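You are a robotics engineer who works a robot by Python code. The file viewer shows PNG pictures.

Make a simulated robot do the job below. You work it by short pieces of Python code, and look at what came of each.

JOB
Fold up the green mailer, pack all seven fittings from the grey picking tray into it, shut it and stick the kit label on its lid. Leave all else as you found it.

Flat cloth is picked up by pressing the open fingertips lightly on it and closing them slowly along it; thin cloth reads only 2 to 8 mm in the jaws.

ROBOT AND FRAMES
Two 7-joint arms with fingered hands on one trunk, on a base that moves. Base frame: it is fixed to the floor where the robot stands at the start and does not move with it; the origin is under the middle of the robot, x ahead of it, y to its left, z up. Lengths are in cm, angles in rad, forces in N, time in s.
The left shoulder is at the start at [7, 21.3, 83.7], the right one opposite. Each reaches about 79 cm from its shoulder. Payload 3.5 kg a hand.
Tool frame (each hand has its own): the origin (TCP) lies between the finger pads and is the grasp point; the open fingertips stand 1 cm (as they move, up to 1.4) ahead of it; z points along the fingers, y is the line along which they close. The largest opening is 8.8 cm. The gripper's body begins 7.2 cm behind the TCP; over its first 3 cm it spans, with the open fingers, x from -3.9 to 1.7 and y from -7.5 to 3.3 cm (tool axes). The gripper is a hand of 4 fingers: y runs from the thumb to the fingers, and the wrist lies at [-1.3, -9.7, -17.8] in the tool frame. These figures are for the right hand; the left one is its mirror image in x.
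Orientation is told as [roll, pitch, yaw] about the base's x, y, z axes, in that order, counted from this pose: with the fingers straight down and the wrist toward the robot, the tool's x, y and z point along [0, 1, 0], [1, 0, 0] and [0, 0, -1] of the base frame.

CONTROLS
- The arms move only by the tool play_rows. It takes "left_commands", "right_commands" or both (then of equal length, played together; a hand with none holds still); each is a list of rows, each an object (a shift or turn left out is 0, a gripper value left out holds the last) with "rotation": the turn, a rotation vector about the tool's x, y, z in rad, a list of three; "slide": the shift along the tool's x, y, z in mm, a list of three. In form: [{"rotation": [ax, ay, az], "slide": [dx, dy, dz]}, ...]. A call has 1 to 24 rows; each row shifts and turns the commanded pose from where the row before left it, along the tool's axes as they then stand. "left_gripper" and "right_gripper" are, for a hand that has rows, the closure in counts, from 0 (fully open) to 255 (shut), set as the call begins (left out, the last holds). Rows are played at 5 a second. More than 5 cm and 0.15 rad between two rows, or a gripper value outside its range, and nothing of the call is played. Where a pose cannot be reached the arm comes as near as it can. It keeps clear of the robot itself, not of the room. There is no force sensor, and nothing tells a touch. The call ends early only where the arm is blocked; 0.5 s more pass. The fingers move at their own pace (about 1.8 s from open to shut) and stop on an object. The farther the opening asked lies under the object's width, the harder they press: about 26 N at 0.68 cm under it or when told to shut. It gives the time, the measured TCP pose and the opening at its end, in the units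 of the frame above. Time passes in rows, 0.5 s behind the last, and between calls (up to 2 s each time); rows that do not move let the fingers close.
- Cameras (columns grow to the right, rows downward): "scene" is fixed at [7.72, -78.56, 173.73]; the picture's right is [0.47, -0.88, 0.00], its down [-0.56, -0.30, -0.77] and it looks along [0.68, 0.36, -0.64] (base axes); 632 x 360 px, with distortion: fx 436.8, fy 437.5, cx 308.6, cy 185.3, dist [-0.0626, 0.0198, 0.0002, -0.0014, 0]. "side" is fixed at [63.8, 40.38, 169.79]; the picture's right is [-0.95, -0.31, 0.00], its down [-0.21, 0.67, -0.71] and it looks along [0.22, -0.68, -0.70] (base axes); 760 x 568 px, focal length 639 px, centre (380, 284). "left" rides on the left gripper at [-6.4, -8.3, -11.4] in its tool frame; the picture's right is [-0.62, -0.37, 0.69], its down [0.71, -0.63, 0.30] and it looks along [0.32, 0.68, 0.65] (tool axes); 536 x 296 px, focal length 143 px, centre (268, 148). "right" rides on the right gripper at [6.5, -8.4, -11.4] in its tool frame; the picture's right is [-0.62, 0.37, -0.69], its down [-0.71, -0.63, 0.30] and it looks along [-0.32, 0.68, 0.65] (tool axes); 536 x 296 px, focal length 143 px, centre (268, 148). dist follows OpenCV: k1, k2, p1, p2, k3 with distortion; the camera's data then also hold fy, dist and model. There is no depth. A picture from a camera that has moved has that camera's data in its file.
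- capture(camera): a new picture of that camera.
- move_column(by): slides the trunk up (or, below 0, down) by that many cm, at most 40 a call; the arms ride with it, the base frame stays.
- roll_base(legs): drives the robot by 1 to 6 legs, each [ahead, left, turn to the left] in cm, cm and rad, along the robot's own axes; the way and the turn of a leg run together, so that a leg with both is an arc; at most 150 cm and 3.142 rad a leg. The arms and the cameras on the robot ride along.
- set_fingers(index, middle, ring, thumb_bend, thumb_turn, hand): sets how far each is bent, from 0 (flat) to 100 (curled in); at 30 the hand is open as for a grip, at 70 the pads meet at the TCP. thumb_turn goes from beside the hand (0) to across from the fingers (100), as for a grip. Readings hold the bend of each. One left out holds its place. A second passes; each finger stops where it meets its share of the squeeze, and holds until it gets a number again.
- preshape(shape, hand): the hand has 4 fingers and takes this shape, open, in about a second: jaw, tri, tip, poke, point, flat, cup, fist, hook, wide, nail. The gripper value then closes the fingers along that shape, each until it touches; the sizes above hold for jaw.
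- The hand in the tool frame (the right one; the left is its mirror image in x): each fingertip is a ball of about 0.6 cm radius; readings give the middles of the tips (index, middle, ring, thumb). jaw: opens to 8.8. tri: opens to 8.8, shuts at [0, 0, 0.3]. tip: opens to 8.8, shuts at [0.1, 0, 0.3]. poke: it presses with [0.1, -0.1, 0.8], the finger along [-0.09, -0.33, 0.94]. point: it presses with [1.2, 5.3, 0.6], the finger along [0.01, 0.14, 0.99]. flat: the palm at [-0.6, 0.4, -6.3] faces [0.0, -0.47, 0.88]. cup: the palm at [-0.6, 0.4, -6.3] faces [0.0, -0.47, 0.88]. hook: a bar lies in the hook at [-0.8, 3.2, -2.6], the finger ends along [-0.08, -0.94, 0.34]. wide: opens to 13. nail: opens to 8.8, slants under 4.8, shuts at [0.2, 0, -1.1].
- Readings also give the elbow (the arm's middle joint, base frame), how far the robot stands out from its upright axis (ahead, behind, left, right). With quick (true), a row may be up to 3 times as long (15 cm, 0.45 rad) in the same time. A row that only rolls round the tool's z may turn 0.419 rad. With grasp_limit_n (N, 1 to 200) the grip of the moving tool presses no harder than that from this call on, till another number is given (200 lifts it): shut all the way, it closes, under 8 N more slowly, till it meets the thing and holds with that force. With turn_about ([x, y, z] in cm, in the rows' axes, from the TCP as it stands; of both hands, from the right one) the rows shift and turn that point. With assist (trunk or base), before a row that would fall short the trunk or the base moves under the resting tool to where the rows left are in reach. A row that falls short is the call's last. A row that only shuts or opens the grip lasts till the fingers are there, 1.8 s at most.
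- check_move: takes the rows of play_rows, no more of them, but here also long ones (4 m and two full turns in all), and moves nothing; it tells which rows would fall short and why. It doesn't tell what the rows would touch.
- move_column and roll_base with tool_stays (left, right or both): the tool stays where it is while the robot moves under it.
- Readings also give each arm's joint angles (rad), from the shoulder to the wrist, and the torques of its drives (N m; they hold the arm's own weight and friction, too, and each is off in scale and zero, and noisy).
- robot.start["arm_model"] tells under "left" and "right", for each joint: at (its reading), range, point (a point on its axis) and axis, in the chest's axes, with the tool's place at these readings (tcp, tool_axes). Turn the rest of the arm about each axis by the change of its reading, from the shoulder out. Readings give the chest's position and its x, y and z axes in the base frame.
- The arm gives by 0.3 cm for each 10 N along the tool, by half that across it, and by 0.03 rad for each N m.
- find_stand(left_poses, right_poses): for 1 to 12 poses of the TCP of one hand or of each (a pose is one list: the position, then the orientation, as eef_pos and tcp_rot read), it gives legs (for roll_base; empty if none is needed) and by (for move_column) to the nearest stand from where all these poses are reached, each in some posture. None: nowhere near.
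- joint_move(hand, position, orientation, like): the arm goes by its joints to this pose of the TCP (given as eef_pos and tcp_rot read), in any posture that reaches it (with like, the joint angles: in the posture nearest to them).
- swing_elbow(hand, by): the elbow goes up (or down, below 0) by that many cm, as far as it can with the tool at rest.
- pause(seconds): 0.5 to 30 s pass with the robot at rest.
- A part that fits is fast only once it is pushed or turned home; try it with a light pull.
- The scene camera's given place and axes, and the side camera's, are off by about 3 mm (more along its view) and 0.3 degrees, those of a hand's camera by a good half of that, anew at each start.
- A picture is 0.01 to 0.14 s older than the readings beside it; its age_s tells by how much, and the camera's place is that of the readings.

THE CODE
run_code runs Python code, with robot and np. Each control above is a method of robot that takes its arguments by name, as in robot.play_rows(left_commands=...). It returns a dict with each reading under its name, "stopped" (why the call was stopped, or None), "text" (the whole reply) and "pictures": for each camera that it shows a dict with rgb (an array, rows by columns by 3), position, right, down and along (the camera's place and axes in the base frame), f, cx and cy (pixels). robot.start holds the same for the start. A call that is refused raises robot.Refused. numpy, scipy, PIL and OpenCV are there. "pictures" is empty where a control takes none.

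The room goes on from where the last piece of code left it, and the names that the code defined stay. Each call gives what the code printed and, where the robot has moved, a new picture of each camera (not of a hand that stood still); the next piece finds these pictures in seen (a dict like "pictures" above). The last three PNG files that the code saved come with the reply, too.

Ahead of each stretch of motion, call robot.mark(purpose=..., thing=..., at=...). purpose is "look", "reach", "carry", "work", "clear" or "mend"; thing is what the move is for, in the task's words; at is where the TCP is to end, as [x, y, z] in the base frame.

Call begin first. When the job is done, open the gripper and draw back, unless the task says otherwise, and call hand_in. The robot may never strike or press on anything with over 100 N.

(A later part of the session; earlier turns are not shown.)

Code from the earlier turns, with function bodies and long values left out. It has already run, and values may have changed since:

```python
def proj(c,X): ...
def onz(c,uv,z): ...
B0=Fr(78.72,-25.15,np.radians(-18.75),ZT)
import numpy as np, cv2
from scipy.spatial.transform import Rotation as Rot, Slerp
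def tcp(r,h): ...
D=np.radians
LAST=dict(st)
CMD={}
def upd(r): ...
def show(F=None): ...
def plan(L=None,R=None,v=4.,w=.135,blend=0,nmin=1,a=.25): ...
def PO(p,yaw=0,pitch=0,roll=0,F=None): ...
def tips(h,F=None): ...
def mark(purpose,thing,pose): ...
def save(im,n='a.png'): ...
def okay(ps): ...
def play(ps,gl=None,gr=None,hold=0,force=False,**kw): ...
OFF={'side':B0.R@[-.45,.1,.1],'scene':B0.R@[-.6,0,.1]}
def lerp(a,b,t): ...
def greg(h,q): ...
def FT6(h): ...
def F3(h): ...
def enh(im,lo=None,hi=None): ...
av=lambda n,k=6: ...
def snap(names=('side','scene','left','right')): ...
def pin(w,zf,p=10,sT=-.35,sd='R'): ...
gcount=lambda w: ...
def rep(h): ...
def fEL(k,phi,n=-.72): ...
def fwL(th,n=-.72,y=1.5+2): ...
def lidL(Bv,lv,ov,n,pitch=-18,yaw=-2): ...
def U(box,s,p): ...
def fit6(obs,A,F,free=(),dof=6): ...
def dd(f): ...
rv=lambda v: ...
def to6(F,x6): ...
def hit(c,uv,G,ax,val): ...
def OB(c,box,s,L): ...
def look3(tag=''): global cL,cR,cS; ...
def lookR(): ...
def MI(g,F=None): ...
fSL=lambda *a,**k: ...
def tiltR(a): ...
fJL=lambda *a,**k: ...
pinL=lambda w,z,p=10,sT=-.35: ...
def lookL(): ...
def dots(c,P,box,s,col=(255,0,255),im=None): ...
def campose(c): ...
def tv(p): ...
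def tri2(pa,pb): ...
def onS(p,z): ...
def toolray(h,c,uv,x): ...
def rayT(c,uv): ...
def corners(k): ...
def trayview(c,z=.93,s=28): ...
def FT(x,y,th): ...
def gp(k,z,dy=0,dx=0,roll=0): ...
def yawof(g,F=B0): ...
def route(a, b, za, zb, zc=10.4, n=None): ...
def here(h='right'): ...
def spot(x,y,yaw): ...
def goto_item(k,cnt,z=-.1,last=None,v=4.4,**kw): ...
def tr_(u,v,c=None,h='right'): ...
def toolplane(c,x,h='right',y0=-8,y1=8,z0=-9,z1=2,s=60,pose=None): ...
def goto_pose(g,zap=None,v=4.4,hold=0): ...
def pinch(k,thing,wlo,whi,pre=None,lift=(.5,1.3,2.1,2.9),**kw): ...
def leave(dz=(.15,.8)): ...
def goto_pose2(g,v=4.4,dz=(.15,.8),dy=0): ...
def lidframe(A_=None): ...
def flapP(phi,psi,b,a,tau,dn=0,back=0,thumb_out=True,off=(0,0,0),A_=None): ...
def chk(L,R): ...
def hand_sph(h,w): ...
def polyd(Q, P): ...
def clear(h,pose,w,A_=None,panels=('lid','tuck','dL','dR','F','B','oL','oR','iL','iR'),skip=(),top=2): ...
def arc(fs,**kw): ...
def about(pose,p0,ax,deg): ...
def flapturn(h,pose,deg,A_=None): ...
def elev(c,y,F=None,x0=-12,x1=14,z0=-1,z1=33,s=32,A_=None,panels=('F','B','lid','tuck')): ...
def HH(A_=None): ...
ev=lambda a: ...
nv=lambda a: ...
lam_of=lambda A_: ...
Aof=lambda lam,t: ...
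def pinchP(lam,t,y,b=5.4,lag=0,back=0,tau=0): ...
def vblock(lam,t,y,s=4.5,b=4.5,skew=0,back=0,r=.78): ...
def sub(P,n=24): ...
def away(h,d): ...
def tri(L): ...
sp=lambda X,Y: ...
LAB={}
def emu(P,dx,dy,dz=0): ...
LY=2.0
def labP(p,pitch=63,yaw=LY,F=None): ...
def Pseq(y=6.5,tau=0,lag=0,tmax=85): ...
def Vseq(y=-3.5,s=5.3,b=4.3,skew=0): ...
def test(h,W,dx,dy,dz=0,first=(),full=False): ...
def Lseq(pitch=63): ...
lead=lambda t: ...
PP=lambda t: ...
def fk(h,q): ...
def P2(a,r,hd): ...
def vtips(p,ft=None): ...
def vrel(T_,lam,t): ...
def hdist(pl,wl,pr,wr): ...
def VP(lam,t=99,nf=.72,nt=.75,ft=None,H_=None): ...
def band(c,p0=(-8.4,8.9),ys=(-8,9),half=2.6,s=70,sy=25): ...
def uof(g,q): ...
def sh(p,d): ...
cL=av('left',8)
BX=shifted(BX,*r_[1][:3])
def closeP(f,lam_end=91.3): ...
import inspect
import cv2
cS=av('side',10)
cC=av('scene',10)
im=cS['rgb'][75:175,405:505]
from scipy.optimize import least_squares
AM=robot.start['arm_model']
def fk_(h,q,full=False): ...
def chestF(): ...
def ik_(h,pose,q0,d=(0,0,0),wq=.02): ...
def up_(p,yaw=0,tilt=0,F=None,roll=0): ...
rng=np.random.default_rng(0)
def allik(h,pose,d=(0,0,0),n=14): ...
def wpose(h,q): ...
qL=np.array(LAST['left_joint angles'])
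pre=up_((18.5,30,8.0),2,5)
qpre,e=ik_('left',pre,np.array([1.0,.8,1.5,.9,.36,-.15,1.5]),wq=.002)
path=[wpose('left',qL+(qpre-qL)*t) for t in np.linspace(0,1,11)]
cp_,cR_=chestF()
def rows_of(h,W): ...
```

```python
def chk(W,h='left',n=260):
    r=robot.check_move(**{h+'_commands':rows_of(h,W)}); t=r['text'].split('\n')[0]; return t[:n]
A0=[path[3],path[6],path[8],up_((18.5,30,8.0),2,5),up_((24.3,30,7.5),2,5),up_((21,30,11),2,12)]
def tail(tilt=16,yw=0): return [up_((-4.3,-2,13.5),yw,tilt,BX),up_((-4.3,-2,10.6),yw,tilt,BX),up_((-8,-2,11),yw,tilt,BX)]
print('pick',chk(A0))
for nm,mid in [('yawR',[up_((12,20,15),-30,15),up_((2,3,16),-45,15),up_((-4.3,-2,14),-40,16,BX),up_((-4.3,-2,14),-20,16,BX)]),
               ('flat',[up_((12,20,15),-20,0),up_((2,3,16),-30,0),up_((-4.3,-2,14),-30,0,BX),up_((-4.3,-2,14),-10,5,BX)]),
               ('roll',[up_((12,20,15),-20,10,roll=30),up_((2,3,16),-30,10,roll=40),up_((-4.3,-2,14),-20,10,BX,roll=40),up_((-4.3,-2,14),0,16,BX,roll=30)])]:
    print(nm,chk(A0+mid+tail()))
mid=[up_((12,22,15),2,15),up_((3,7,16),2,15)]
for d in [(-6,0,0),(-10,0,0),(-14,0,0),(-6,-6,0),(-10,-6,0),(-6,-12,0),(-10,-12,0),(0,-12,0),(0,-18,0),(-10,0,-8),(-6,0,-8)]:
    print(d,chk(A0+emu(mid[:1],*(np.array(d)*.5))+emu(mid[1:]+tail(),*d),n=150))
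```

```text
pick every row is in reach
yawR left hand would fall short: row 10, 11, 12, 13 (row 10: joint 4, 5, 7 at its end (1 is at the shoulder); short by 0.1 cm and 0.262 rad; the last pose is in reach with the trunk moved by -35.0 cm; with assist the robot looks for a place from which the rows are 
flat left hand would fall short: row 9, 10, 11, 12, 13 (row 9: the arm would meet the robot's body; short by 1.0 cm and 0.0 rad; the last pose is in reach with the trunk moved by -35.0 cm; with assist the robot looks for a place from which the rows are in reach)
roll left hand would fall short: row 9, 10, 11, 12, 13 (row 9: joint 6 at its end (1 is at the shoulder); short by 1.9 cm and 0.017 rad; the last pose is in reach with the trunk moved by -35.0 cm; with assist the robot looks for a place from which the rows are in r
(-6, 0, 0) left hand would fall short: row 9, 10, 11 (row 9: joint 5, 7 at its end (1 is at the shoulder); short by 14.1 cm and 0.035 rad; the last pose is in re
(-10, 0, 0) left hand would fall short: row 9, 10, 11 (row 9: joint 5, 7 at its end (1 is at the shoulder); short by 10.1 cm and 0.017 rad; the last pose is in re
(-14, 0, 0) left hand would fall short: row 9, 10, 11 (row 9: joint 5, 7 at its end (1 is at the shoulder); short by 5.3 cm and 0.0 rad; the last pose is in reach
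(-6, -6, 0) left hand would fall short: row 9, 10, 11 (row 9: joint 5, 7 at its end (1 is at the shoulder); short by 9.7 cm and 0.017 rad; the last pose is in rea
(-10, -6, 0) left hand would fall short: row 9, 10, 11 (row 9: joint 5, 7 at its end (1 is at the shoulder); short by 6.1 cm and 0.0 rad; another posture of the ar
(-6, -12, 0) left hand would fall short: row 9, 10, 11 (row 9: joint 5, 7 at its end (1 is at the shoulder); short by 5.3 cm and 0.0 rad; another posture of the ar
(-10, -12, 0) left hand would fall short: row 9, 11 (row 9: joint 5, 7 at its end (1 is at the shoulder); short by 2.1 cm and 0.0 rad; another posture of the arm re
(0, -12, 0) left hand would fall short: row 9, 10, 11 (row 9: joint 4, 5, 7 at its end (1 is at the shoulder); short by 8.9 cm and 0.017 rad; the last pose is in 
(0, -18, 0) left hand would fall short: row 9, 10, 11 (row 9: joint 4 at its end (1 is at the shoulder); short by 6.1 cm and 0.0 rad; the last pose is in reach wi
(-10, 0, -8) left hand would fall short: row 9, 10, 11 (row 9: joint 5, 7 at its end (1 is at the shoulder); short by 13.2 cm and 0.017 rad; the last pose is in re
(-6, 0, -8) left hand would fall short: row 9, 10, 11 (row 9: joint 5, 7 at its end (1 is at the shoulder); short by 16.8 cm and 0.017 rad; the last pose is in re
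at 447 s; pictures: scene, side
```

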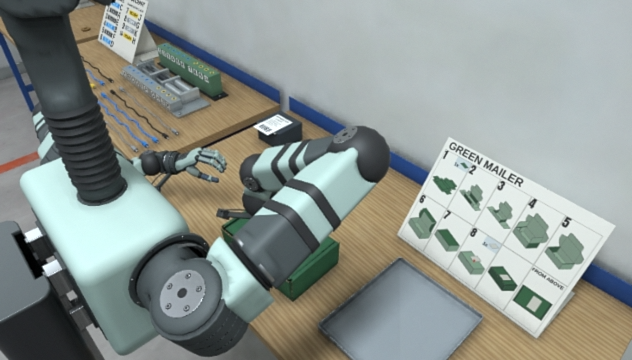

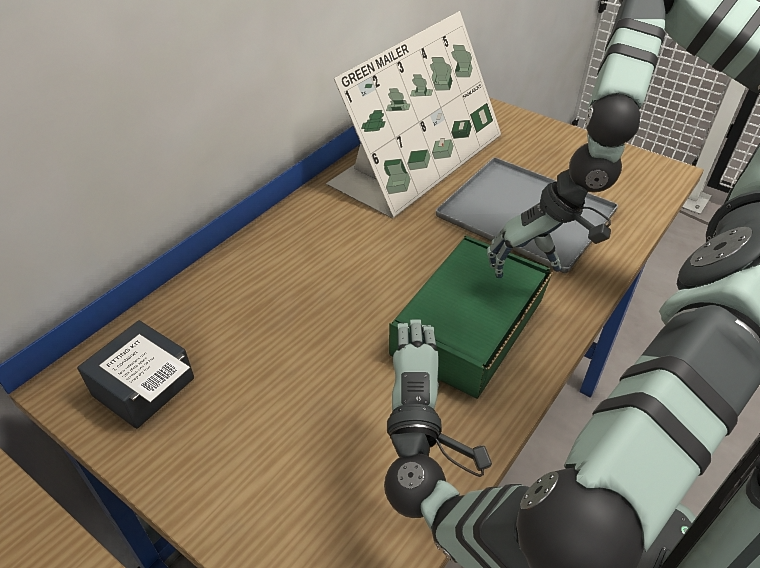

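```python
def yg(pose,g): return pose[0],pose[1]@rv(np.array([0,-D(g),0]))   # grip yawed about the label normal
def seqL(g,d):
    A0=[path[3],path[6],path[8]]+[yg(p,g) for p in(up_((18.5,30,8.0),2,5),up_((24.3,30,7.5),2,5),up_((21,30,11),2,12))]
    m1=[yg(up_((14,24,15),0,15),g)]
    m2=[yg(p,g) for p in(up_((3,7,16),0,15),up_((-4.3,-2,13.5),0,16,BX),up_((-4.3,-2,10.6),0,16,BX),up_((-8,-2,10.8),0,16,BX),up_((-10,3,13),-10,16,BX))]
    return A0+emu(m1,*(np.array(d)*.6))+emu(m2,*d)
print(B0.R.T@yg(up_((0,0,0)),-15)[1][:,2])
for g in(0,-14):
  for d in [(-10,-12,0),(-14,-6,0),(-14,-12,0),(-10,-18,0),(-18,-6,0),(-18,-12,0),(-14,-18,0),(-20,0,0)]:
    print(g,d,chk(seqL(g,d),n=210).replace('left hand would fall short: ','').replace('(1 is at the shoulder)',''))
```

```text
[ 0.97 -0.26  0.  ]
0 (-10, -12, 0) row 9, 11, 12 (row 9: joint 5, 7 at its end ; short by 2.0 cm and 0.0 rad; another posture of the arm reaches the last pose; with assist the robot looks for a p
0 (-14, -6, 0) row 9, 11, 12 (row 9: joint 5, 7 at its end ; short by 2.0 cm and 0.017 rad; another posture of the arm reaches the last pose; with assist the robot looks for a
0 (-14, -12, 0) row 11 (row 11: joint 5, 7 at its end ; short by 0.6 cm and 0.0 rad; another posture of the arm reaches the last pose; with assist the robot looks for a place f
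0 (-10, -18, 0) every row is in reach
0 (-18, -6, 0) every row is in reach
0 (-18, -12, 0) every row is in reach
0 (-14, -18, 0) every row is in reach
0 (-20, 0, 0) row 11, 12 (row 11: the arm would meet the other arm; short by 2.1 cm and 0.0 rad; another posture of the arm reaches the last pose; with assist the robot looks for a place from whic
-14 (-10, -12, 0) every row is in reach
-14 (-14, -6, 0) every row is in reach
-14 (-14, -12, 0) every row is in reach
-14 (-10, -18, 0) every row is in reach
-14 (-18, -6, 0) every row is in reach
-14 (-18, -12, 0) row 7 (row 7: the arm is stretched; short by 0.6 cm and 0.0 rad; another posture of the arm reaches the last pose; with assist the robot looks for a place from which the rows are in 
-14 (-14, -18, 0) row 7 (row 7: the arm is stretched; short by 0.9 cm and 0.0 rad; another posture of the arm reaches the last pose; with assist the robot looks for a place from which the rows are in 
-14 (-20, 0, 0) row 11 (row 11: the arm would meet the other arm; short by 0.5 cm and 0.0 rad; another posture of the arm reaches the last pose; with assist the robot looks for a place from which th
at 447 s; pictures: scene, side
```

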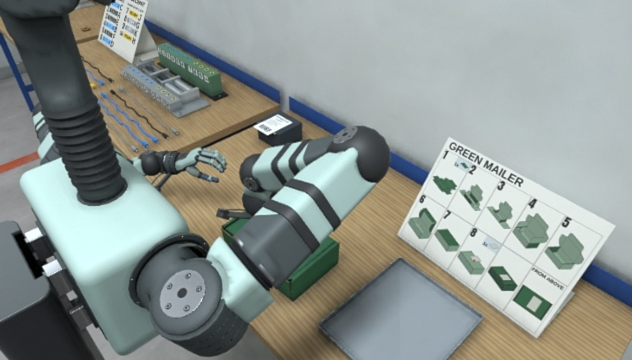

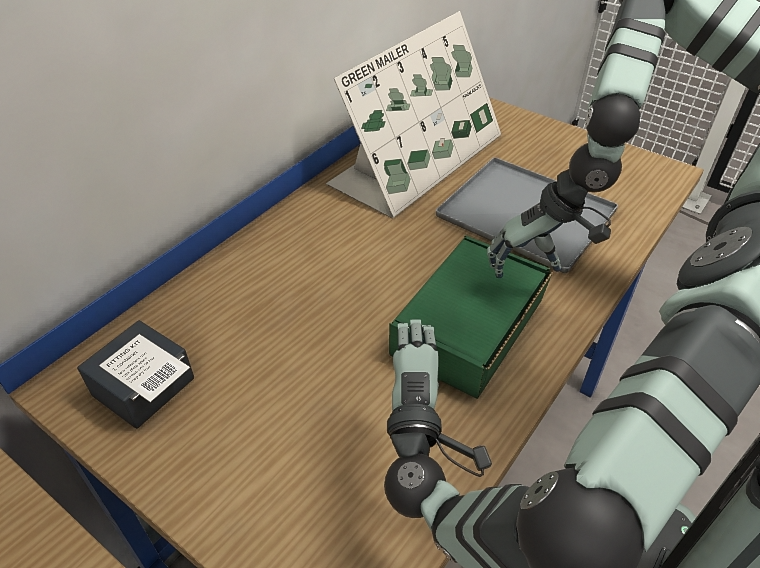

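```python
G=-14
pre=yg(up_((19.0,30.6,7.6),2,4),G)
st=CMD['left']
W=[lerp(st,pre,t) for t in np.linspace(0,1,6)[1:]]
ps=plan(W,None,v=4,w=.145,a=.12)
print(len(ps['left']),okay(ps))
for p in ps['left'][::2]+[ps['left'][-1]]:
    N,X,r=hand_sph('left',6); Q=np.array([B0.l(p[0]+p[1]@x) for x in X]); i=np.argmin(Q[:,2]-r)
    print(B0.l(p[0]),'z',B0.R.T@p[1][:,2],'y',B0.R.T@p[1][:,1],'low',N[i],round(Q[i,2]-r[i],1),clear('left',p,6,top=1))
print([k for k in LAST if 'left' in k])
```

```text
23 (True, 'every row is in reach')
[-6.23  9.14 16.86] z [ 0.52 -0.71 -0.48] y [ 0.25 -0.41  0.88] low cam 12.8 [(10.1, 'dL', 'iT')]
[-4.19 10.87 16.12] z [ 0.54 -0.64 -0.54] y [ 0.12 -0.58  0.8 ] low cam 12.0 [(10.6, 'dL', 'iT')]
[-1.75 12.95 15.22] z [ 0.59 -0.55 -0.6 ] y [-0.04 -0.75  0.66] low cam 11.5 [(11.2, 'dL', 'iT')]
[ 0.7  15.03 14.32] z [ 0.64 -0.46 -0.62] y [-0.18 -0.87  0.46] low cam 11.4 [(12.0, 'oL', 'iT')]
[ 3.15 17.11 13.42] z [ 0.7  -0.36 -0.61] y [-0.3  -0.93  0.21] low cam 11.6 [(12.7, 'oL', 'iT')]
[ 5.59 19.19 12.52] z [ 0.77 -0.28 -0.58] y [-0.38 -0.93 -0.05] low iT 11.2 [(14.1, 'oL', 'iT')]
[ 8.04 21.27 11.63] z [ 0.83 -0.22 -0.51] y [-0.41 -0.86 -0.31] low iT 9.4 [(15.5, 'oL', 'rD')]
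[10.48 23.35 10.73] z [ 0.89 -0.17 -0.43] y [-0.41 -0.73 -0.55] low iT 7.6 [(17.4, 'oL', 'rD')]
[12.93 25.43  9.83] z [ 0.93 -0.15 -0.33] y [-0.35 -0.55 -0.75] low iT 6.1 [(19.8, 'oL', 'rP')]
[15.37 27.52  8.93] z [ 0.96 -0.15 -0.22] y [-0.26 -0.34 -0.9 ] low iD 4.6 [(22.6, 'oL', 'rK')]
[17.82 29.6   8.03] z [ 0.98 -0.18 -0.12] y [-0.14 -0.11 -0.98] low iD 3.4 [(25.8, 'oL', 'rK')]
[19.  30.6  7.6] z [ 0.98 -0.21 -0.07] y [-0.07 -0.   -1.  ] low iD 2.8 [(27.5, 'oL', 'rK')]
[19.  30.6  7.6] z [ 0.98 -0.21 -0.07] y [-0.07 -0.   -1.  ] low iD 2.8 [(27.5, 'oL', 'rK')]
['left_eef_pos', 'left_tcp_rot', 'left_grip_width', 'left_shape', 'left_bend', 'left_fingertips', 'left_joint angles', 'left_joint torques', 'left_elbow', 'trunk travel left (down, up)', "left joints allow a turn about the tool's z of"]
at 447 s; pictures: scene, side
```

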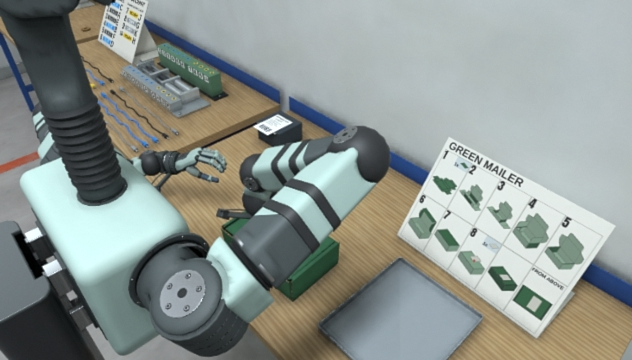

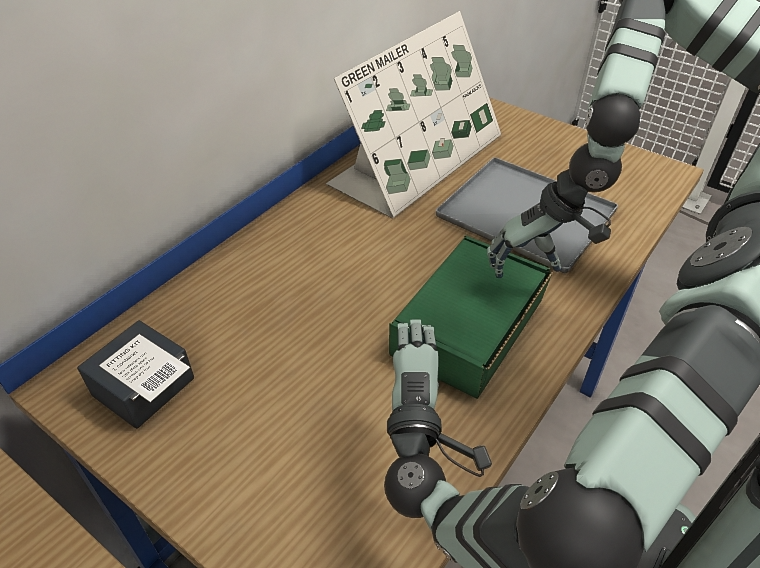

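```python
def seqN(g,d,tl=16):
    pre=yg(up_((19.0,30.3,7.6),2,4),g); e_=yg(up_((19.0,30.6,7.6),2,4),-14)
    A0=[lerp(st,e_,t) for t in(.25,.5,.75)]+[pre]+[yg(p,g) for p in(up_((24.3,30,7.5),2,4),up_((21,30,11),2,12))]
    m1=[yg(up_((14,24,15),0,15),g)]
    m2=[yg(p,g) for p in(up_((3,7,16),0,15),up_((-4.3,-2,13.5),0,tl,BX),up_((-4.3,-2,10.6),0,tl,BX),up_((-8,-2,10.8),0,tl,BX),up_((-9,4,14),-10,tl+10,BX))]
    return A0+emu(m1,*(np.array(d)*.6))+emu(m2,*d)
for g in(0,-14):
  for d in [(0,0,0),(-5,0,0),(-9,0,0),(-5,-6,0),(-10,-6,0),(0,-8,0),(-10,-12,0),(-14,-6,0)]:
    print(g,d,chk(seqN(g,d),n=210).replace('left hand would fall short: ','').replace('(1 is at the shoulder)',''))
```

```text
0 (0, 0, 0) row 8, 9, 10, 11, 12 (row 8: joint 2, 7 at its end ; short by 10.7 cm and 0.0 rad; the last pose is in reach with the trunk moved by -30.0 cm; with assist the r
0 (-5, 0, 0) row 8, 9, 10, 11, 12 (row 8: the arm would meet the robot's body; short by 6.0 cm and 0.0 rad; another posture of the arm reaches the last pose; with assist the robot looks for a pla
0 (-9, 0, 0) row 8, 9, 10, 11, 12 (row 8: the arm would meet the robot's body; short by 1.9 cm and 0.0 rad; another posture of the arm reaches the last pose; with assist the robot looks for a pla
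0 (-5, -6, 0) row 8, 9, 10, 11, 12 (row 8: joint 2, 7 at its end ; short by 2.7 cm and 0.0 rad; the last pose is in reach with the trunk moved by -35.0 cm; with assist the ro
0 (-10, -6, 0) row 9, 10, 11, 12 (row 9: the arm would meet the robot's body; short by 21.5 cm and 0.052 rad; another posture of the arm reaches the last pose; with assist the robot looks for a pla
0 (0, -8, 0) row 8, 9, 10, 11, 12 (row 8: joint 5, 7 at its end ; short by 10.8 cm and 0.0 rad; the last pose is in reach with the trunk moved by -35.0 cm; with assist the r
0 (-10, -12, 0) row 9, 10, 11, 12 (row 9: the arm would meet the robot's body; short by 17.9 cm and 0.052 rad; another posture of the arm reaches the last pose; with assist the robot looks for a pla
0 (-14, -6, 0) row 9, 11, 12 (row 9: the arm would meet the robot's body; short by 18.6 cm and 0.052 rad; another posture of the arm reaches the last pose; with assist the robot looks for a place f
-14 (0, 0, 0) row 8, 9, 10, 11, 12 (row 8: the arm would meet the robot's body; short by 7.1 cm and 0.0 rad; the last pose is in reach with the trunk moved by -40.0 cm; with assist the robot looks
-14 (-5, 0, 0) row 8, 9, 10, 11, 12 (row 8: the arm would meet the robot's body; short by 5.0 cm and 0.0 rad; the last pose is in reach with the trunk moved by -35.0 cm; with assist the robot looks
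-14 (-9, 0, 0) row 8, 9, 10, 11, 12 (row 8: the arm would meet the robot's body; short by 3.1 cm and 0.0 rad; another posture of the arm reaches the last pose; with assist the robot looks for a pla
-14 (-5, -6, 0) row 9, 10, 11, 12 (row 9: the arm would meet the robot's body; short by 23.5 cm and 0.07 rad; the last pose is in reach with the trunk moved by -25.0 cm; with assist the robot looks 
-14 (-10, -6, 0) row 9, 10, 11, 12 (row 9: the arm would meet the robot's body; short by 21.2 cm and 0.052 rad; another posture of the arm reaches the last pose; with assist the robot looks for a pla
-14 (0, -8, 0) row 9, 10, 11, 12 (row 9: the arm would meet the robot's body; short by 22.6 cm and 0.07 rad; the last pose is in reach with the trunk moved by -30.0 cm; with assist the robot looks 
-14 (-10, -12, 0) row 9, 10, 11, 12 (row 9: the arm would meet the robot's body; short by 16.0 cm and 0.035 rad; another posture of the arm reaches the last pose; with assist the robot looks for a pla
-14 (-14, -6, 0) row 9, 10, 11, 12 (row 9: the arm would meet the robot's body; short by 18.9 cm and 0.052 rad; another posture of the arm reaches the last pose; with assist the robot looks for a pla
at 447 s; pictures: scene, side
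```

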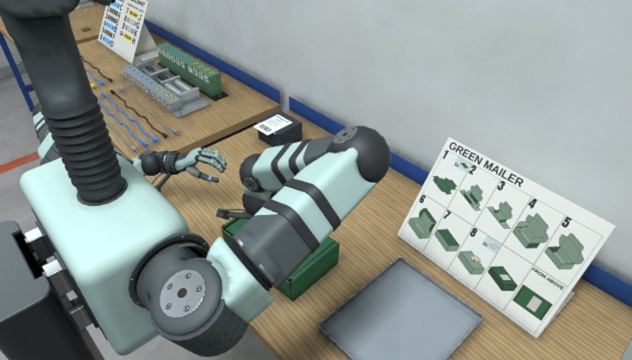

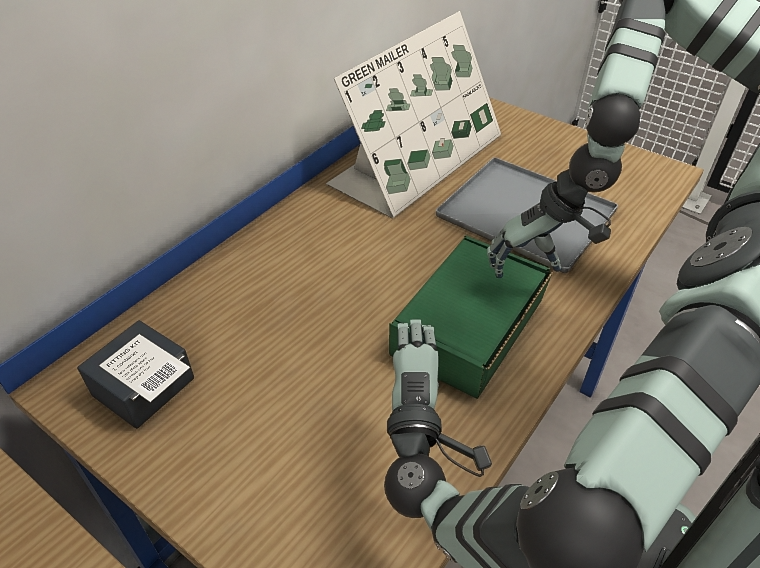

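```python
pre=yg(up_((19.0,30.6,7.8),2,4),G)
rvv=Rot.from_matrix(st[1].T@pre[1]).as_rotvec(); an=np.linalg.norm(rvv); ax=-rvv/an; tot=2*np.pi-an
inc=np.r_[.08,.13,[.148]*20,.13,.08]; cum=np.cumsum(inc); print(tot,cum[-1])
P1=[(st[0]+(pre[0]-st[0])*c/cum[-1],st[1]@rv(ax*c)) for c in cum]
for p in P1[1::3]+[P1[-1]]:
    N,X,r=hand_sph('left',6); Q=np.array([B0.l(p[0]+p[1]@x) for x in X]); i=np.argmin(Q[:,2]-r)
    print(B0.l(p[0]),'z',B0.R.T@p[1][:,2],'y',B0.R.T@p[1][:,1],'low',N[i],round(Q[i,2]-r[i],1),clear('left',p,6,top=1))
print(okay({'left':P1}))
for d in [(-10,-12,0),(-13,-9,0),(-14,-6,0),(-10,-8,0)]:
    print(d,chk(P1[3::4]+seqL(G,d)[4:]))
```

```text
3.3550666225833377 3.3800000000000003
[-5.   10.17 16.43] z [ 0.51 -0.76 -0.4 ] y [ 0.39 -0.21  0.9 ] low wr 10.8 [(10.3, 'oL', 'tT')]
[-1.64 13.04 15.22] z [ 0.52 -0.82 -0.23] y [0.59 0.15 0.79] low wr 7.2 [(11.3, 'oL', 'tT')]
[ 1.72 15.9  14.01] z [ 0.58 -0.81 -0.07] y [0.72 0.47 0.52] low wr 5.3 [(12.7, 'oL', 'tT')]
[ 5.08 18.76 12.8 ] z [ 0.67 -0.74  0.07] y [0.73 0.67 0.14] low wr 5.2 [(14.6, 'oL', 'tT')]
[ 8.44 21.62 11.59] z [ 0.77 -0.62  0.14] y [ 0.63  0.72 -0.28] low rK 6.0 [(17.3, 'oL', 'tT')]
[11.81 24.48 10.39] z [ 0.87 -0.47  0.14] y [ 0.44  0.62 -0.65] low rK 4.4 [(21.4, 'oL', 'fl')]
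[15.17 27.34  9.18] z [ 0.94 -0.33  0.07] y [ 0.2   0.37 -0.91] low rP 3.5 [(23.6, 'oL', 'fl')]
[18.39 30.08  8.02] z [ 0.97 -0.22 -0.05] y [-0.04  0.04 -1.  ] low rD 3.2 [(27.0, 'oL', 'fl')]
[19.  30.6  7.8] z [ 0.98 -0.2  -0.08] y [-0.08 -0.02 -1.  ] low iD 3.1 [(27.4, 'oL', 'rK')]
(True, 'every row is in reach')
(-10, -12, 0) left hand would fall short: row 7 (row 7: the arm is stretched; short by 0.5 cm and 0.0 rad; another posture of the arm reaches the last pose; with assist the robot looks for a place from which the rows are in reach)
(-13, -9, 0) left hand would fall short: row 7 (row 7: the arm is stretched; short by 0.5 cm and 0.0 rad; another posture of the arm reaches the last pose; with assist the robot looks for a place from which the rows are in reach)
(-14, -6, 0) left hand would fall short: row 7 (row 7: the arm is stretched; short by 0.5 cm and 0.0 rad; another posture of the arm reaches the last pose; with assist the robot looks for a place from which the rows are in reach)
(-10, -8, 0) left hand would fall short: row 7 (row 7: the arm is stretched; short by 0.5 cm and 0.0 rad; another posture of the arm reaches the last pose; with assist the robot looks for a place from which the rows are in reach)
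at 447 s; pictures: scene, side
```

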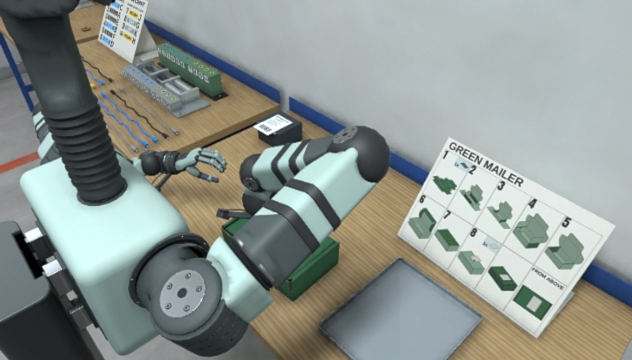

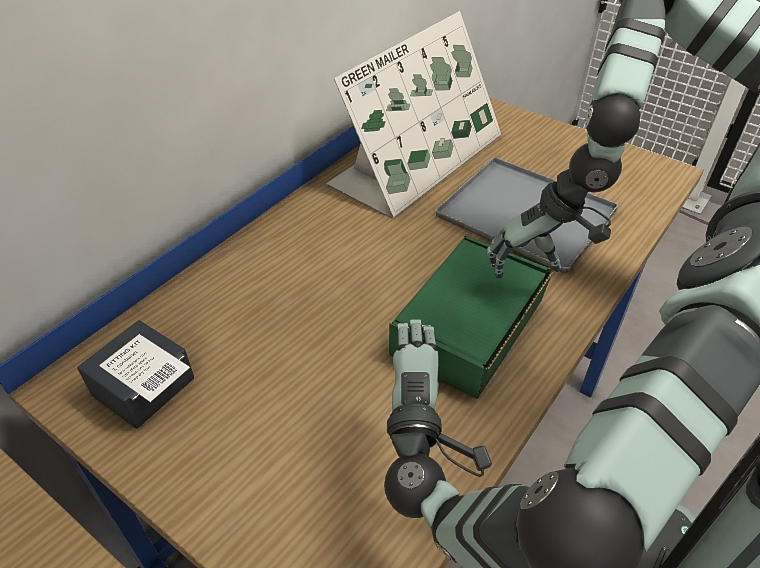

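```python
G=-5
pre=yg(up_((19.0,30.3,7.8),2,4),G)
rvv=Rot.from_matrix(st[1].T@pre[1]).as_rotvec(); an=np.linalg.norm(rvv); ax=-rvv/an; tot=2*np.pi-an
cum=np.cumsum(inc); print(tot,cum[-1])
P1=[(st[0]+(pre[0]-st[0])*c/cum[-1],st[1]@rv(ax*c)) for c in cum]
print(okay({'left':P1}))
for d in [(-12,-12,0),(-14,-10,0),(-14,-14,0),(-16,-8,0),(-11,-16,0)]:
    print(d,chk(P1[3::4]+seqL(G,d)[4:],n=150))
    for yw,pt in((70,20),(60,0),(80,10)):
        W=[PO((0,-8,14),yw,pt,0,BX),PO((4,-2,11),yw,pt,0,BX),PO((4,-2,8.6),yw,pt,0,BX),PO((-5,-2,8.6),yw,pt,0,BX),PO((4,1,8.6),yw,pt,0,BX)]
        print('    R',yw,pt,chk(emu(W,*d),'right',120))
```

```text
3.385656708106933 3.3800000000000003
(True, 'every row is in reach')
(-12, -12, 0) every row is in reach
    R 70 20 every row is in reach
    R 60 0 right hand would fall short: row 3, 5 (row 3: joint 2 at its end (1 is at the shoulder); short by 1.5 cm and 0.0 rad; no
    R 80 10 right hand would fall short: row 3, 5 (row 3: joint 2 at its end (1 is at the shoulder); short by 2.4 cm and 0.0 rad; th
(-14, -10, 0) every row is in reach
    R 70 20 every row is in reach
    R 60 0 right hand would fall short: row 3, 5 (row 3: joint 2 at its end (1 is at the shoulder); short by 1.9 cm and 0.0 rad; no
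    R 80 10 right hand would fall short: row 2, 3, 5 (row 2: the arm is stretched; short by 1.2 cm and 0.0 rad; no clear posture rea
(-14, -14, 0) every row is in reach
    R 70 20 right hand would fall short: row 3, 5 (row 3: joint 2 at its end (1 is at the shoulder); short by 2.0 cm and 0.0 rad; th
    R 60 0 right hand would fall short: row 2, 3, 5 (row 2: joint 2 at its end (1 is at the shoulder); short by 2.9 cm and 0.0 rad;
    R 80 10 right hand would fall short: row 2, 3, 5 (row 2: joint 2 at its end (1 is at the shoulder); short by 3.3 cm and 0.0 rad;
(-16, -8, 0) every row is in reach
    R 70 20 right hand would fall short: row 5 (row 5: the arm is stretched; short by 1.1 cm and 0.0 rad; the last pose is in reach 
    R 60 0 right hand would fall short: row 2, 3, 5 (row 2: joint 2 at its end (1 is at the shoulder); short by 0.6 cm and 0.0 rad;
    R 80 10 right hand would fall short: row 2, 3, 5 (row 2: the arm is stretched; short by 2.6 cm and 0.0 rad; no clear posture rea
(-11, -16, 0) every row is in reach
    R 70 20 right hand would fall short: row 5 (row 5: joint 2 at its end (1 is at the shoulder); short by 0.9 cm and 0.0 rad; the l
    R 60 0 right hand would fall short: row 2, 3, 5 (row 2: joint 2 at its end (1 is at the shoulder); short by 2.3 cm and 0.0 rad;
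    R 80 10 right hand would fall short: row 2, 3, 5 (row 2: joint 2 at its end (1 is at the shoulder); short by 1.5 cm and 0.0 rad;
at 447 s; pictures: scene, side
```

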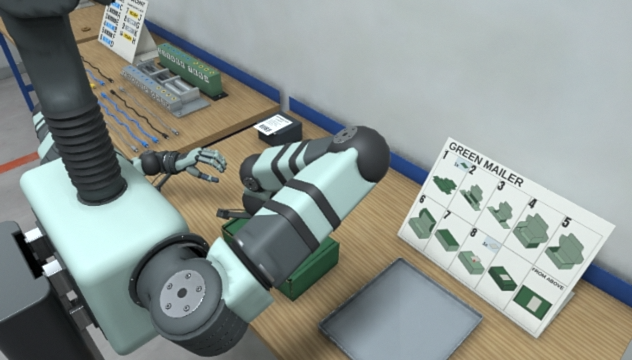

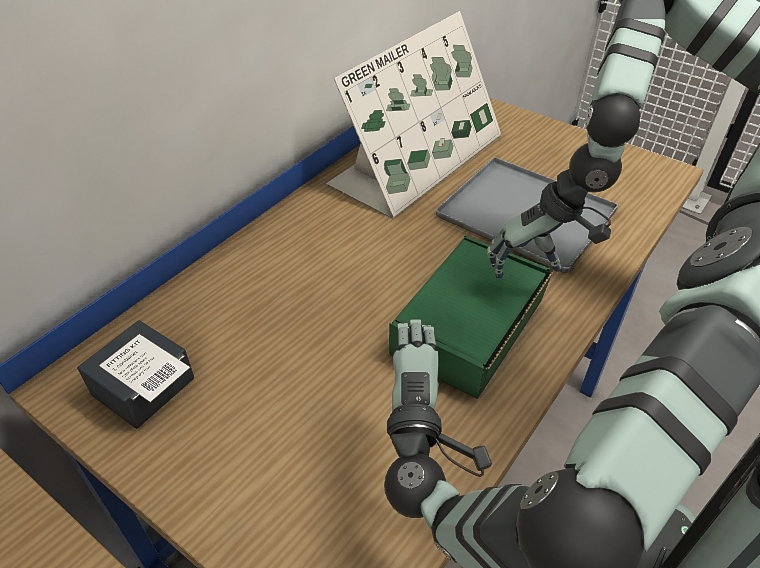

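```python
mark('reach','kit label',yg(up_((24.3,30,7.5),2,4),G))
upd(robot.preshape(shape='tri',hand='left')); print(LAST['left_fingertips'],LAST['left_bend'])
ft=np.array(LAST['left_fingertips'])
assert ft[2,1]<5.6
r=play({'left':P1},gl=gcount(3.0))
show(B0); print(LAST['left_fingertips'],LAST['left_bend'],B0.l(LAST['left_elbow']))
look3()
save(cv2.resize(cS['rgb'][290:480,50:300],None,fx=4,fy=4,interpolation=cv2.INTER_CUBIC),'a1.png')
save(cv2.resize(cL['rgb'],None,fx=2.4,fy=2.4,interpolation=cv2.INTER_CUBIC),'a2.png')
```

```text
[[-0.72, 4.86, 0.16], [0.71, 4.9, 0.32], [2.09, -0.54, -4.44], [-0.02, -4.91, 0.2]] [30.0, 31.0, 93.0, 36.0, 98.0]
l [19.07 30.18  7.76] rpy [ -1.8  86.2 175.2] w 3.09  err [ 0.07 -0.12 -0.04] [ 0.2 -0.   0.1] q [0.8  1.04 2.14 1.04 0.44 0.02 1.26]
r [ -9.49 -17.06  13.63] rpy [ 0.1  9.  31.7] w 7.57  err [ 0.18 -0.21 -0.1 ] [0.1 0.1 0. ] q [ 1.95  0.09  1.13  2.19  0.98  0.39 -0.11]
 base [-45.2  -19.35] -0.5 chest 41.2 stopped None t 453.8
[[-0.69, 2.14, 0.27], [0.68, 2.05, 0.23], [2.12, -0.59, -4.53], [0.03, -2.23, 0.18]] [57.0, 56.0, 95.0, 55.0, 100.0] [-25.07  25.76  30.2 ]
at 454 s; pictures: scene, left, side, a1.png, a2.png
```

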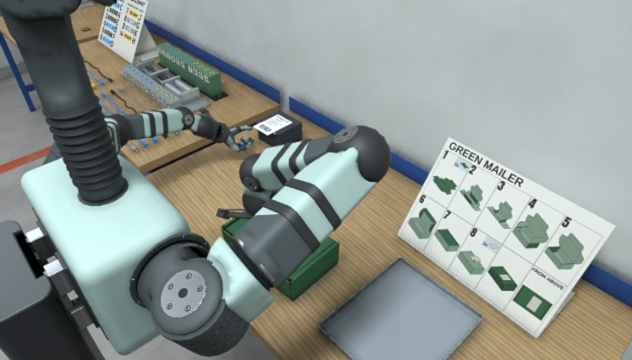

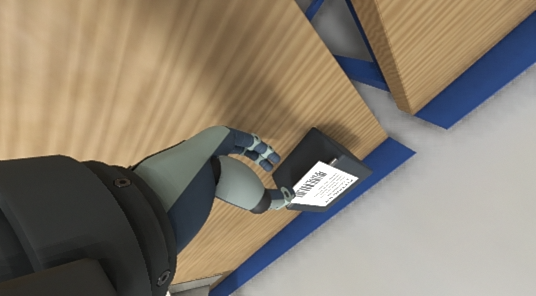

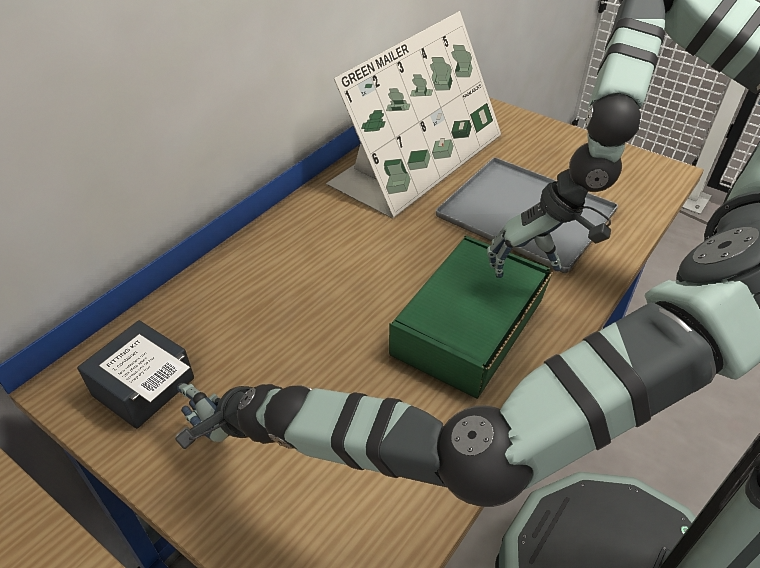

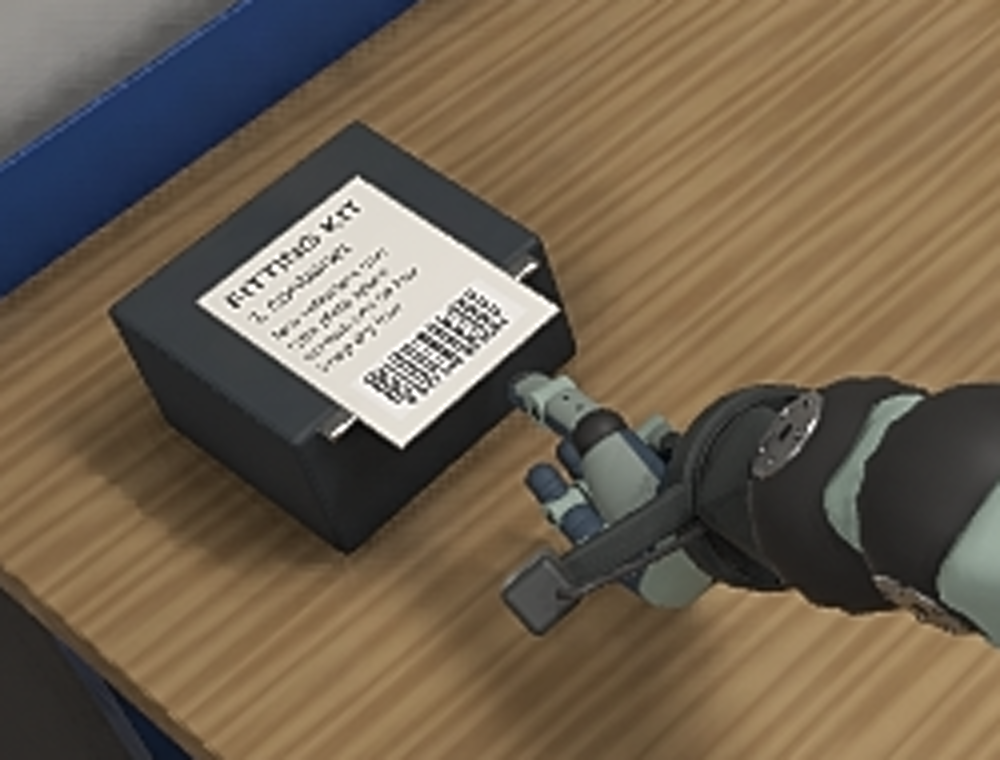

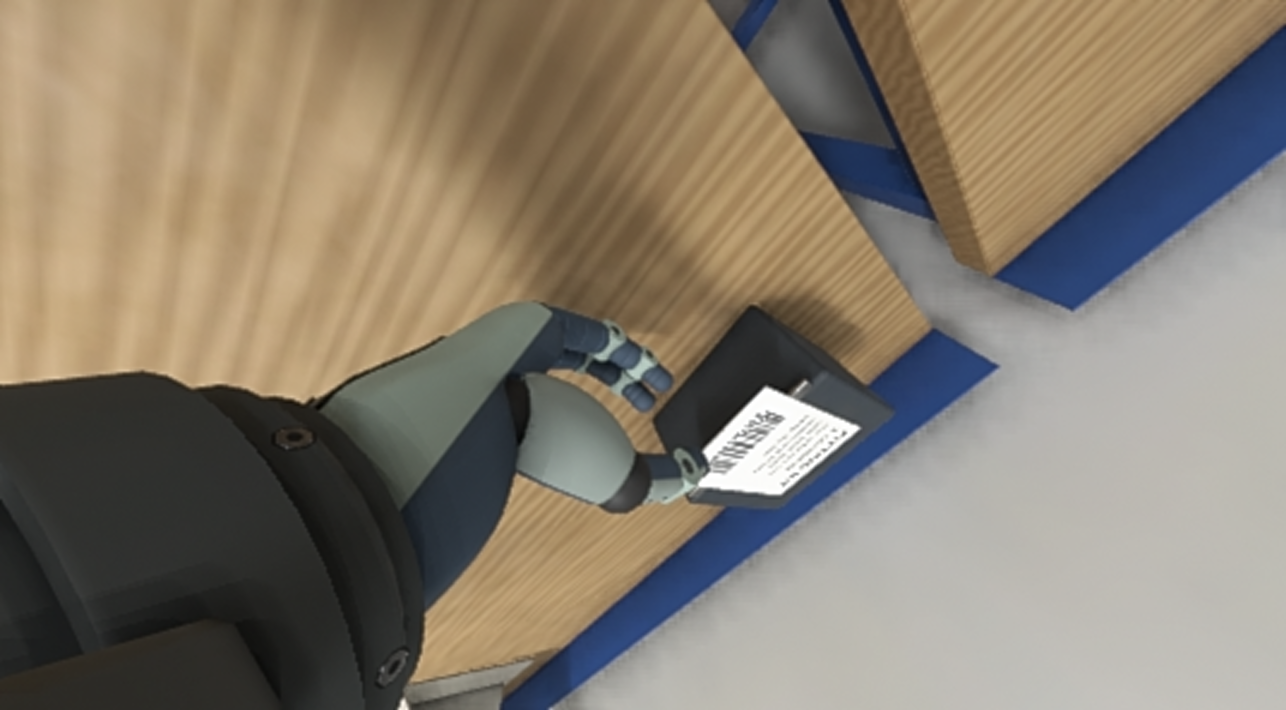

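```python
cC=av('scene',8)
def pj(c,P):
    u=proj(P,c) if False else None
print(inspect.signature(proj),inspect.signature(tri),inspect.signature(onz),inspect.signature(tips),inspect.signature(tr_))
print(tips('left',B0))
```

```text
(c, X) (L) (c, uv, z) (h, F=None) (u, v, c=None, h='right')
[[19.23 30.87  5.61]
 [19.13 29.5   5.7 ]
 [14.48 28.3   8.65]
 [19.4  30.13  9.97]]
at 454 s; pictures: none, as the robot has not moved
```

```python
def ovl(c,box,s,polys=(),pts=(),name='a1.png'):
    x0,y0,x1,y1=box; im=cv2.resize(c['rgb'][y0:y1,x0:x1],None,fx=s,fy=s,interpolation=cv2.INTER_CUBIC).copy()
    f=lambda X:tuple(np.round(((np.array(proj(c,X)).ravel()[:2]-[x0,y0])*s+OFF*s-.5)).astype(int))
    for P in polys:
        for a,b in zip(P,list(P[1:])+[P[0]]): cv2.line(im,f(a),f(b),(255,0,0),1,cv2.LINE_AA)
    for X in pts: cv2.circle(im,f(X),3,(255,255,0),-1)
    if name: save(im,name)
    return im
OFF=0.5
LP=[B0.w(LAB[k]) for k in('FL','FR','BR','BL')]; TP=[B0.w(t) for t in tips('left',B0)]
ovl(cS,(75,315,235,440),7,[LP],TP,'a1.png'); ovl(cL,(240,115,385,220),8,[LP],TP,'a2.png'); ovl(cC,(210,100,310,160),10,[LP],TP,'a3.png')
```

```text
at 454 s; pictures: a1.png, a2.png, a3.png
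```

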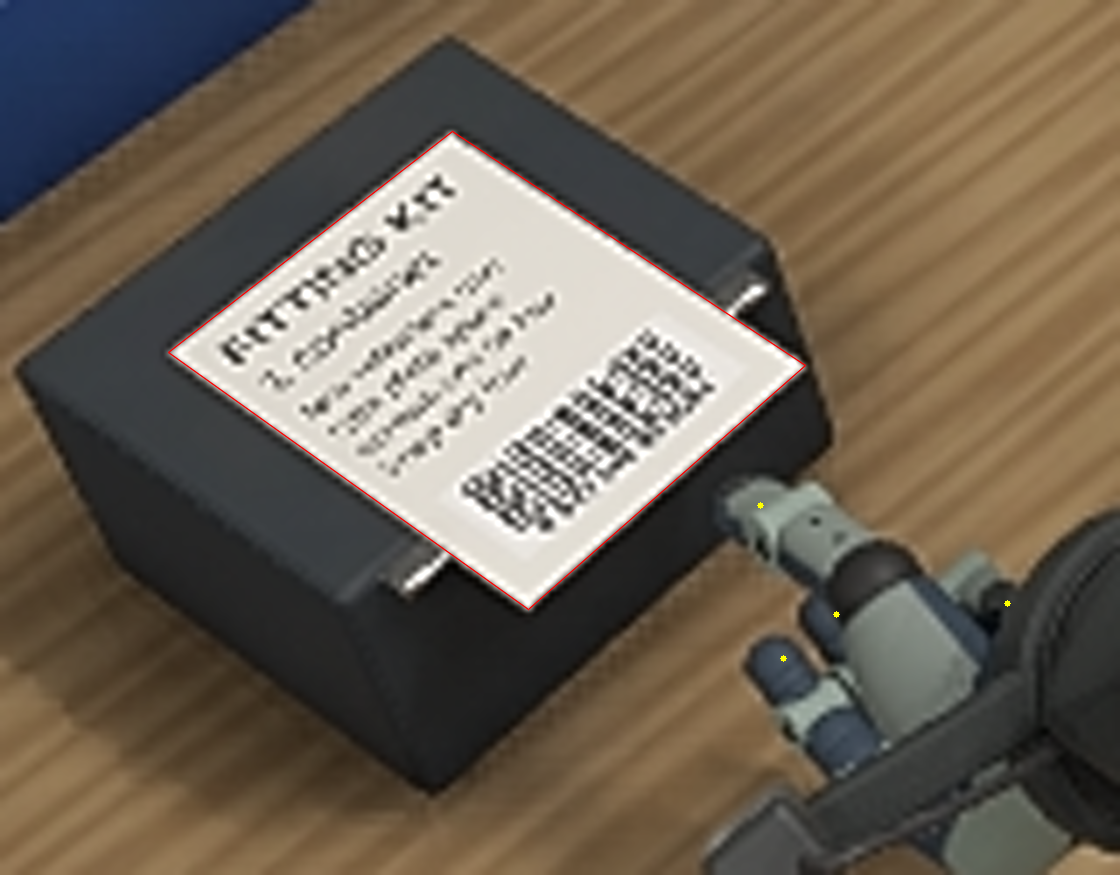

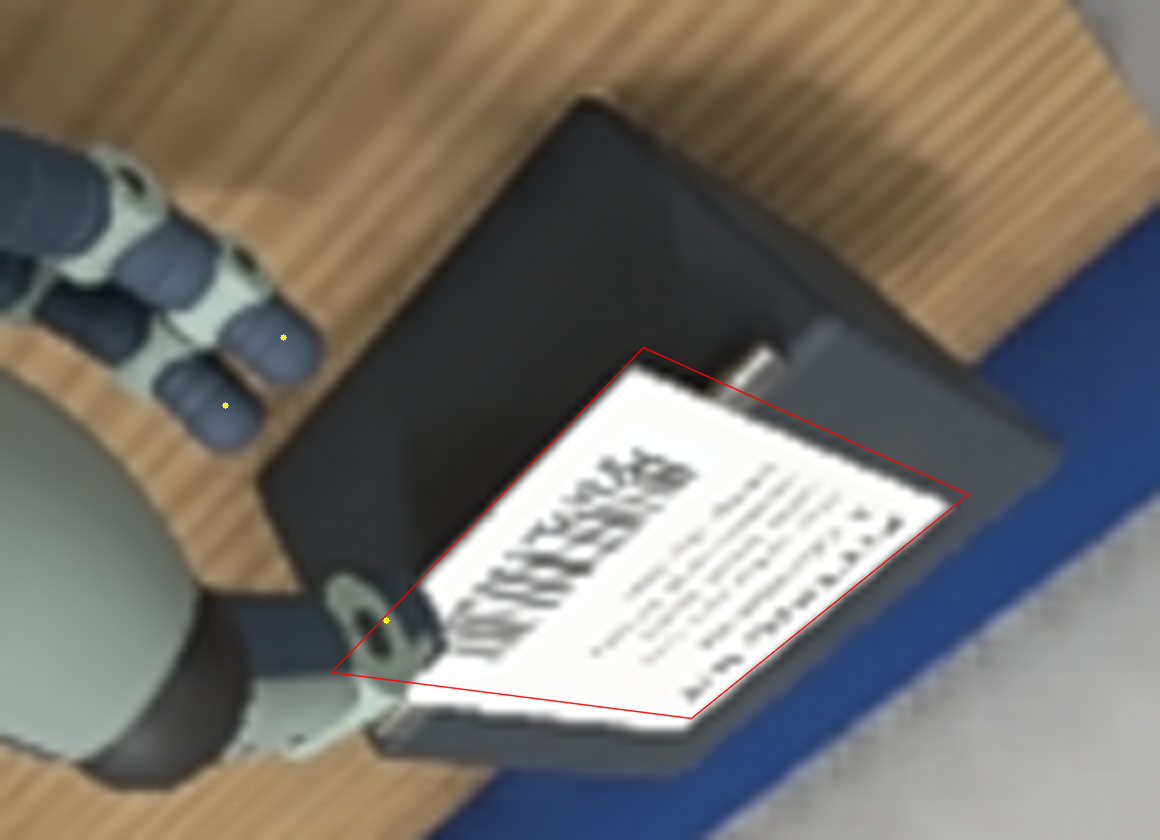

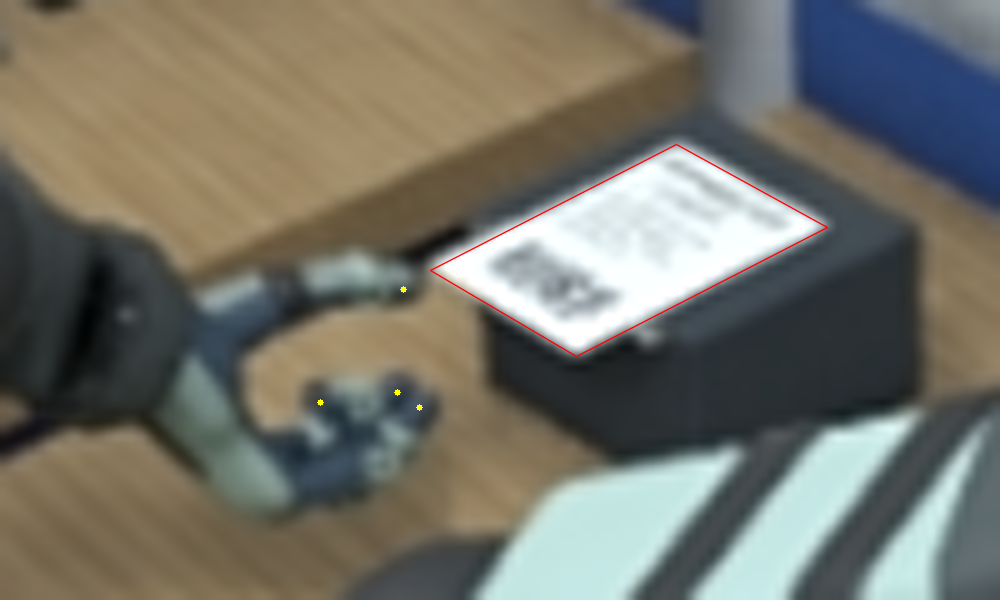

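```python
gp=yg(up_((23.95,29.95,7.55),2,3),G)
mark('reach','kit label',gp)
ps=plan([gp],None,v=1.3,w=.1); print(len(ps['left']),okay(ps))
r=play(ps,gl=gcount(2.0))
show(B0); print(tips('left',B0))
look3(); cC=av('scene',6); TP=[B0.w(t) for t in tips('left',B0)]
ovl(cS,(75,315,235,440),7,[LP],TP,'a1.png'); ovl(cL,(240,105,400,220),7,[LP],TP,'a2.png'); ovl(cC,(210,100,310,160),10,[LP],TP,'a3.png');
```

```text
5 (True, 'every row is in reach')
l [23.88 29.88  7.63] rpy [  0.1  86.9 177.5] w 2.0  err [-0.07 -0.07  0.08] [0.3 0.1 0.4] q [ 0.99  0.82  2.05  0.63  0.47 -0.1   1.15]
r [ -9.51 -17.03  13.64] rpy [ 0.1  9.  31.7] w 7.57  err [ 0.16 -0.18 -0.09] [0.1 0.1 0. ] q [ 1.95  0.09  1.13  2.19  0.98  0.39 -0.1 ]
 base [-45.2  -19.35] -0.5 chest 41.2 stopped None t 456.0
[[24.21 30.63  6.  ]
 [23.98 29.21  6.07]
 [19.3  27.97  8.46]
 [24.18 29.94  9.29]]
Traceback (most recent call last):
  File "code103", line 8, in look3
    cS=av('side'); cL=av('left'); cR=av('right'); HIST.append(dict(side=cS,left=cL,right=cR,t=LAST['clock']))
  File "code69", line 5, in <lambda>
    av=lambda n,k=6:(lambda L:dict(L[0],rgb=np.mean([x['rgb'] for x in L],0).round().astype(np.uint8)))([C_(n) for _ in range(k)])
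                                                                                                         ~~^^^
  File "code32", line 4, in C_
    def C_(n): return fx(cap(n),n)
                      ~~^^^^^^^^^^
  File "code32", line 3, in fx
    c=dict(c); c['position']=c['position']+OFF.get(n,0)+({'right':.28,'left':-.08}.get(n,0))*np.array(c['right']); return c
                                           ^^^^^^^
AttributeError: 'float' object has no attribute 'get'
at 456 s; pictures: scene, left, side
```

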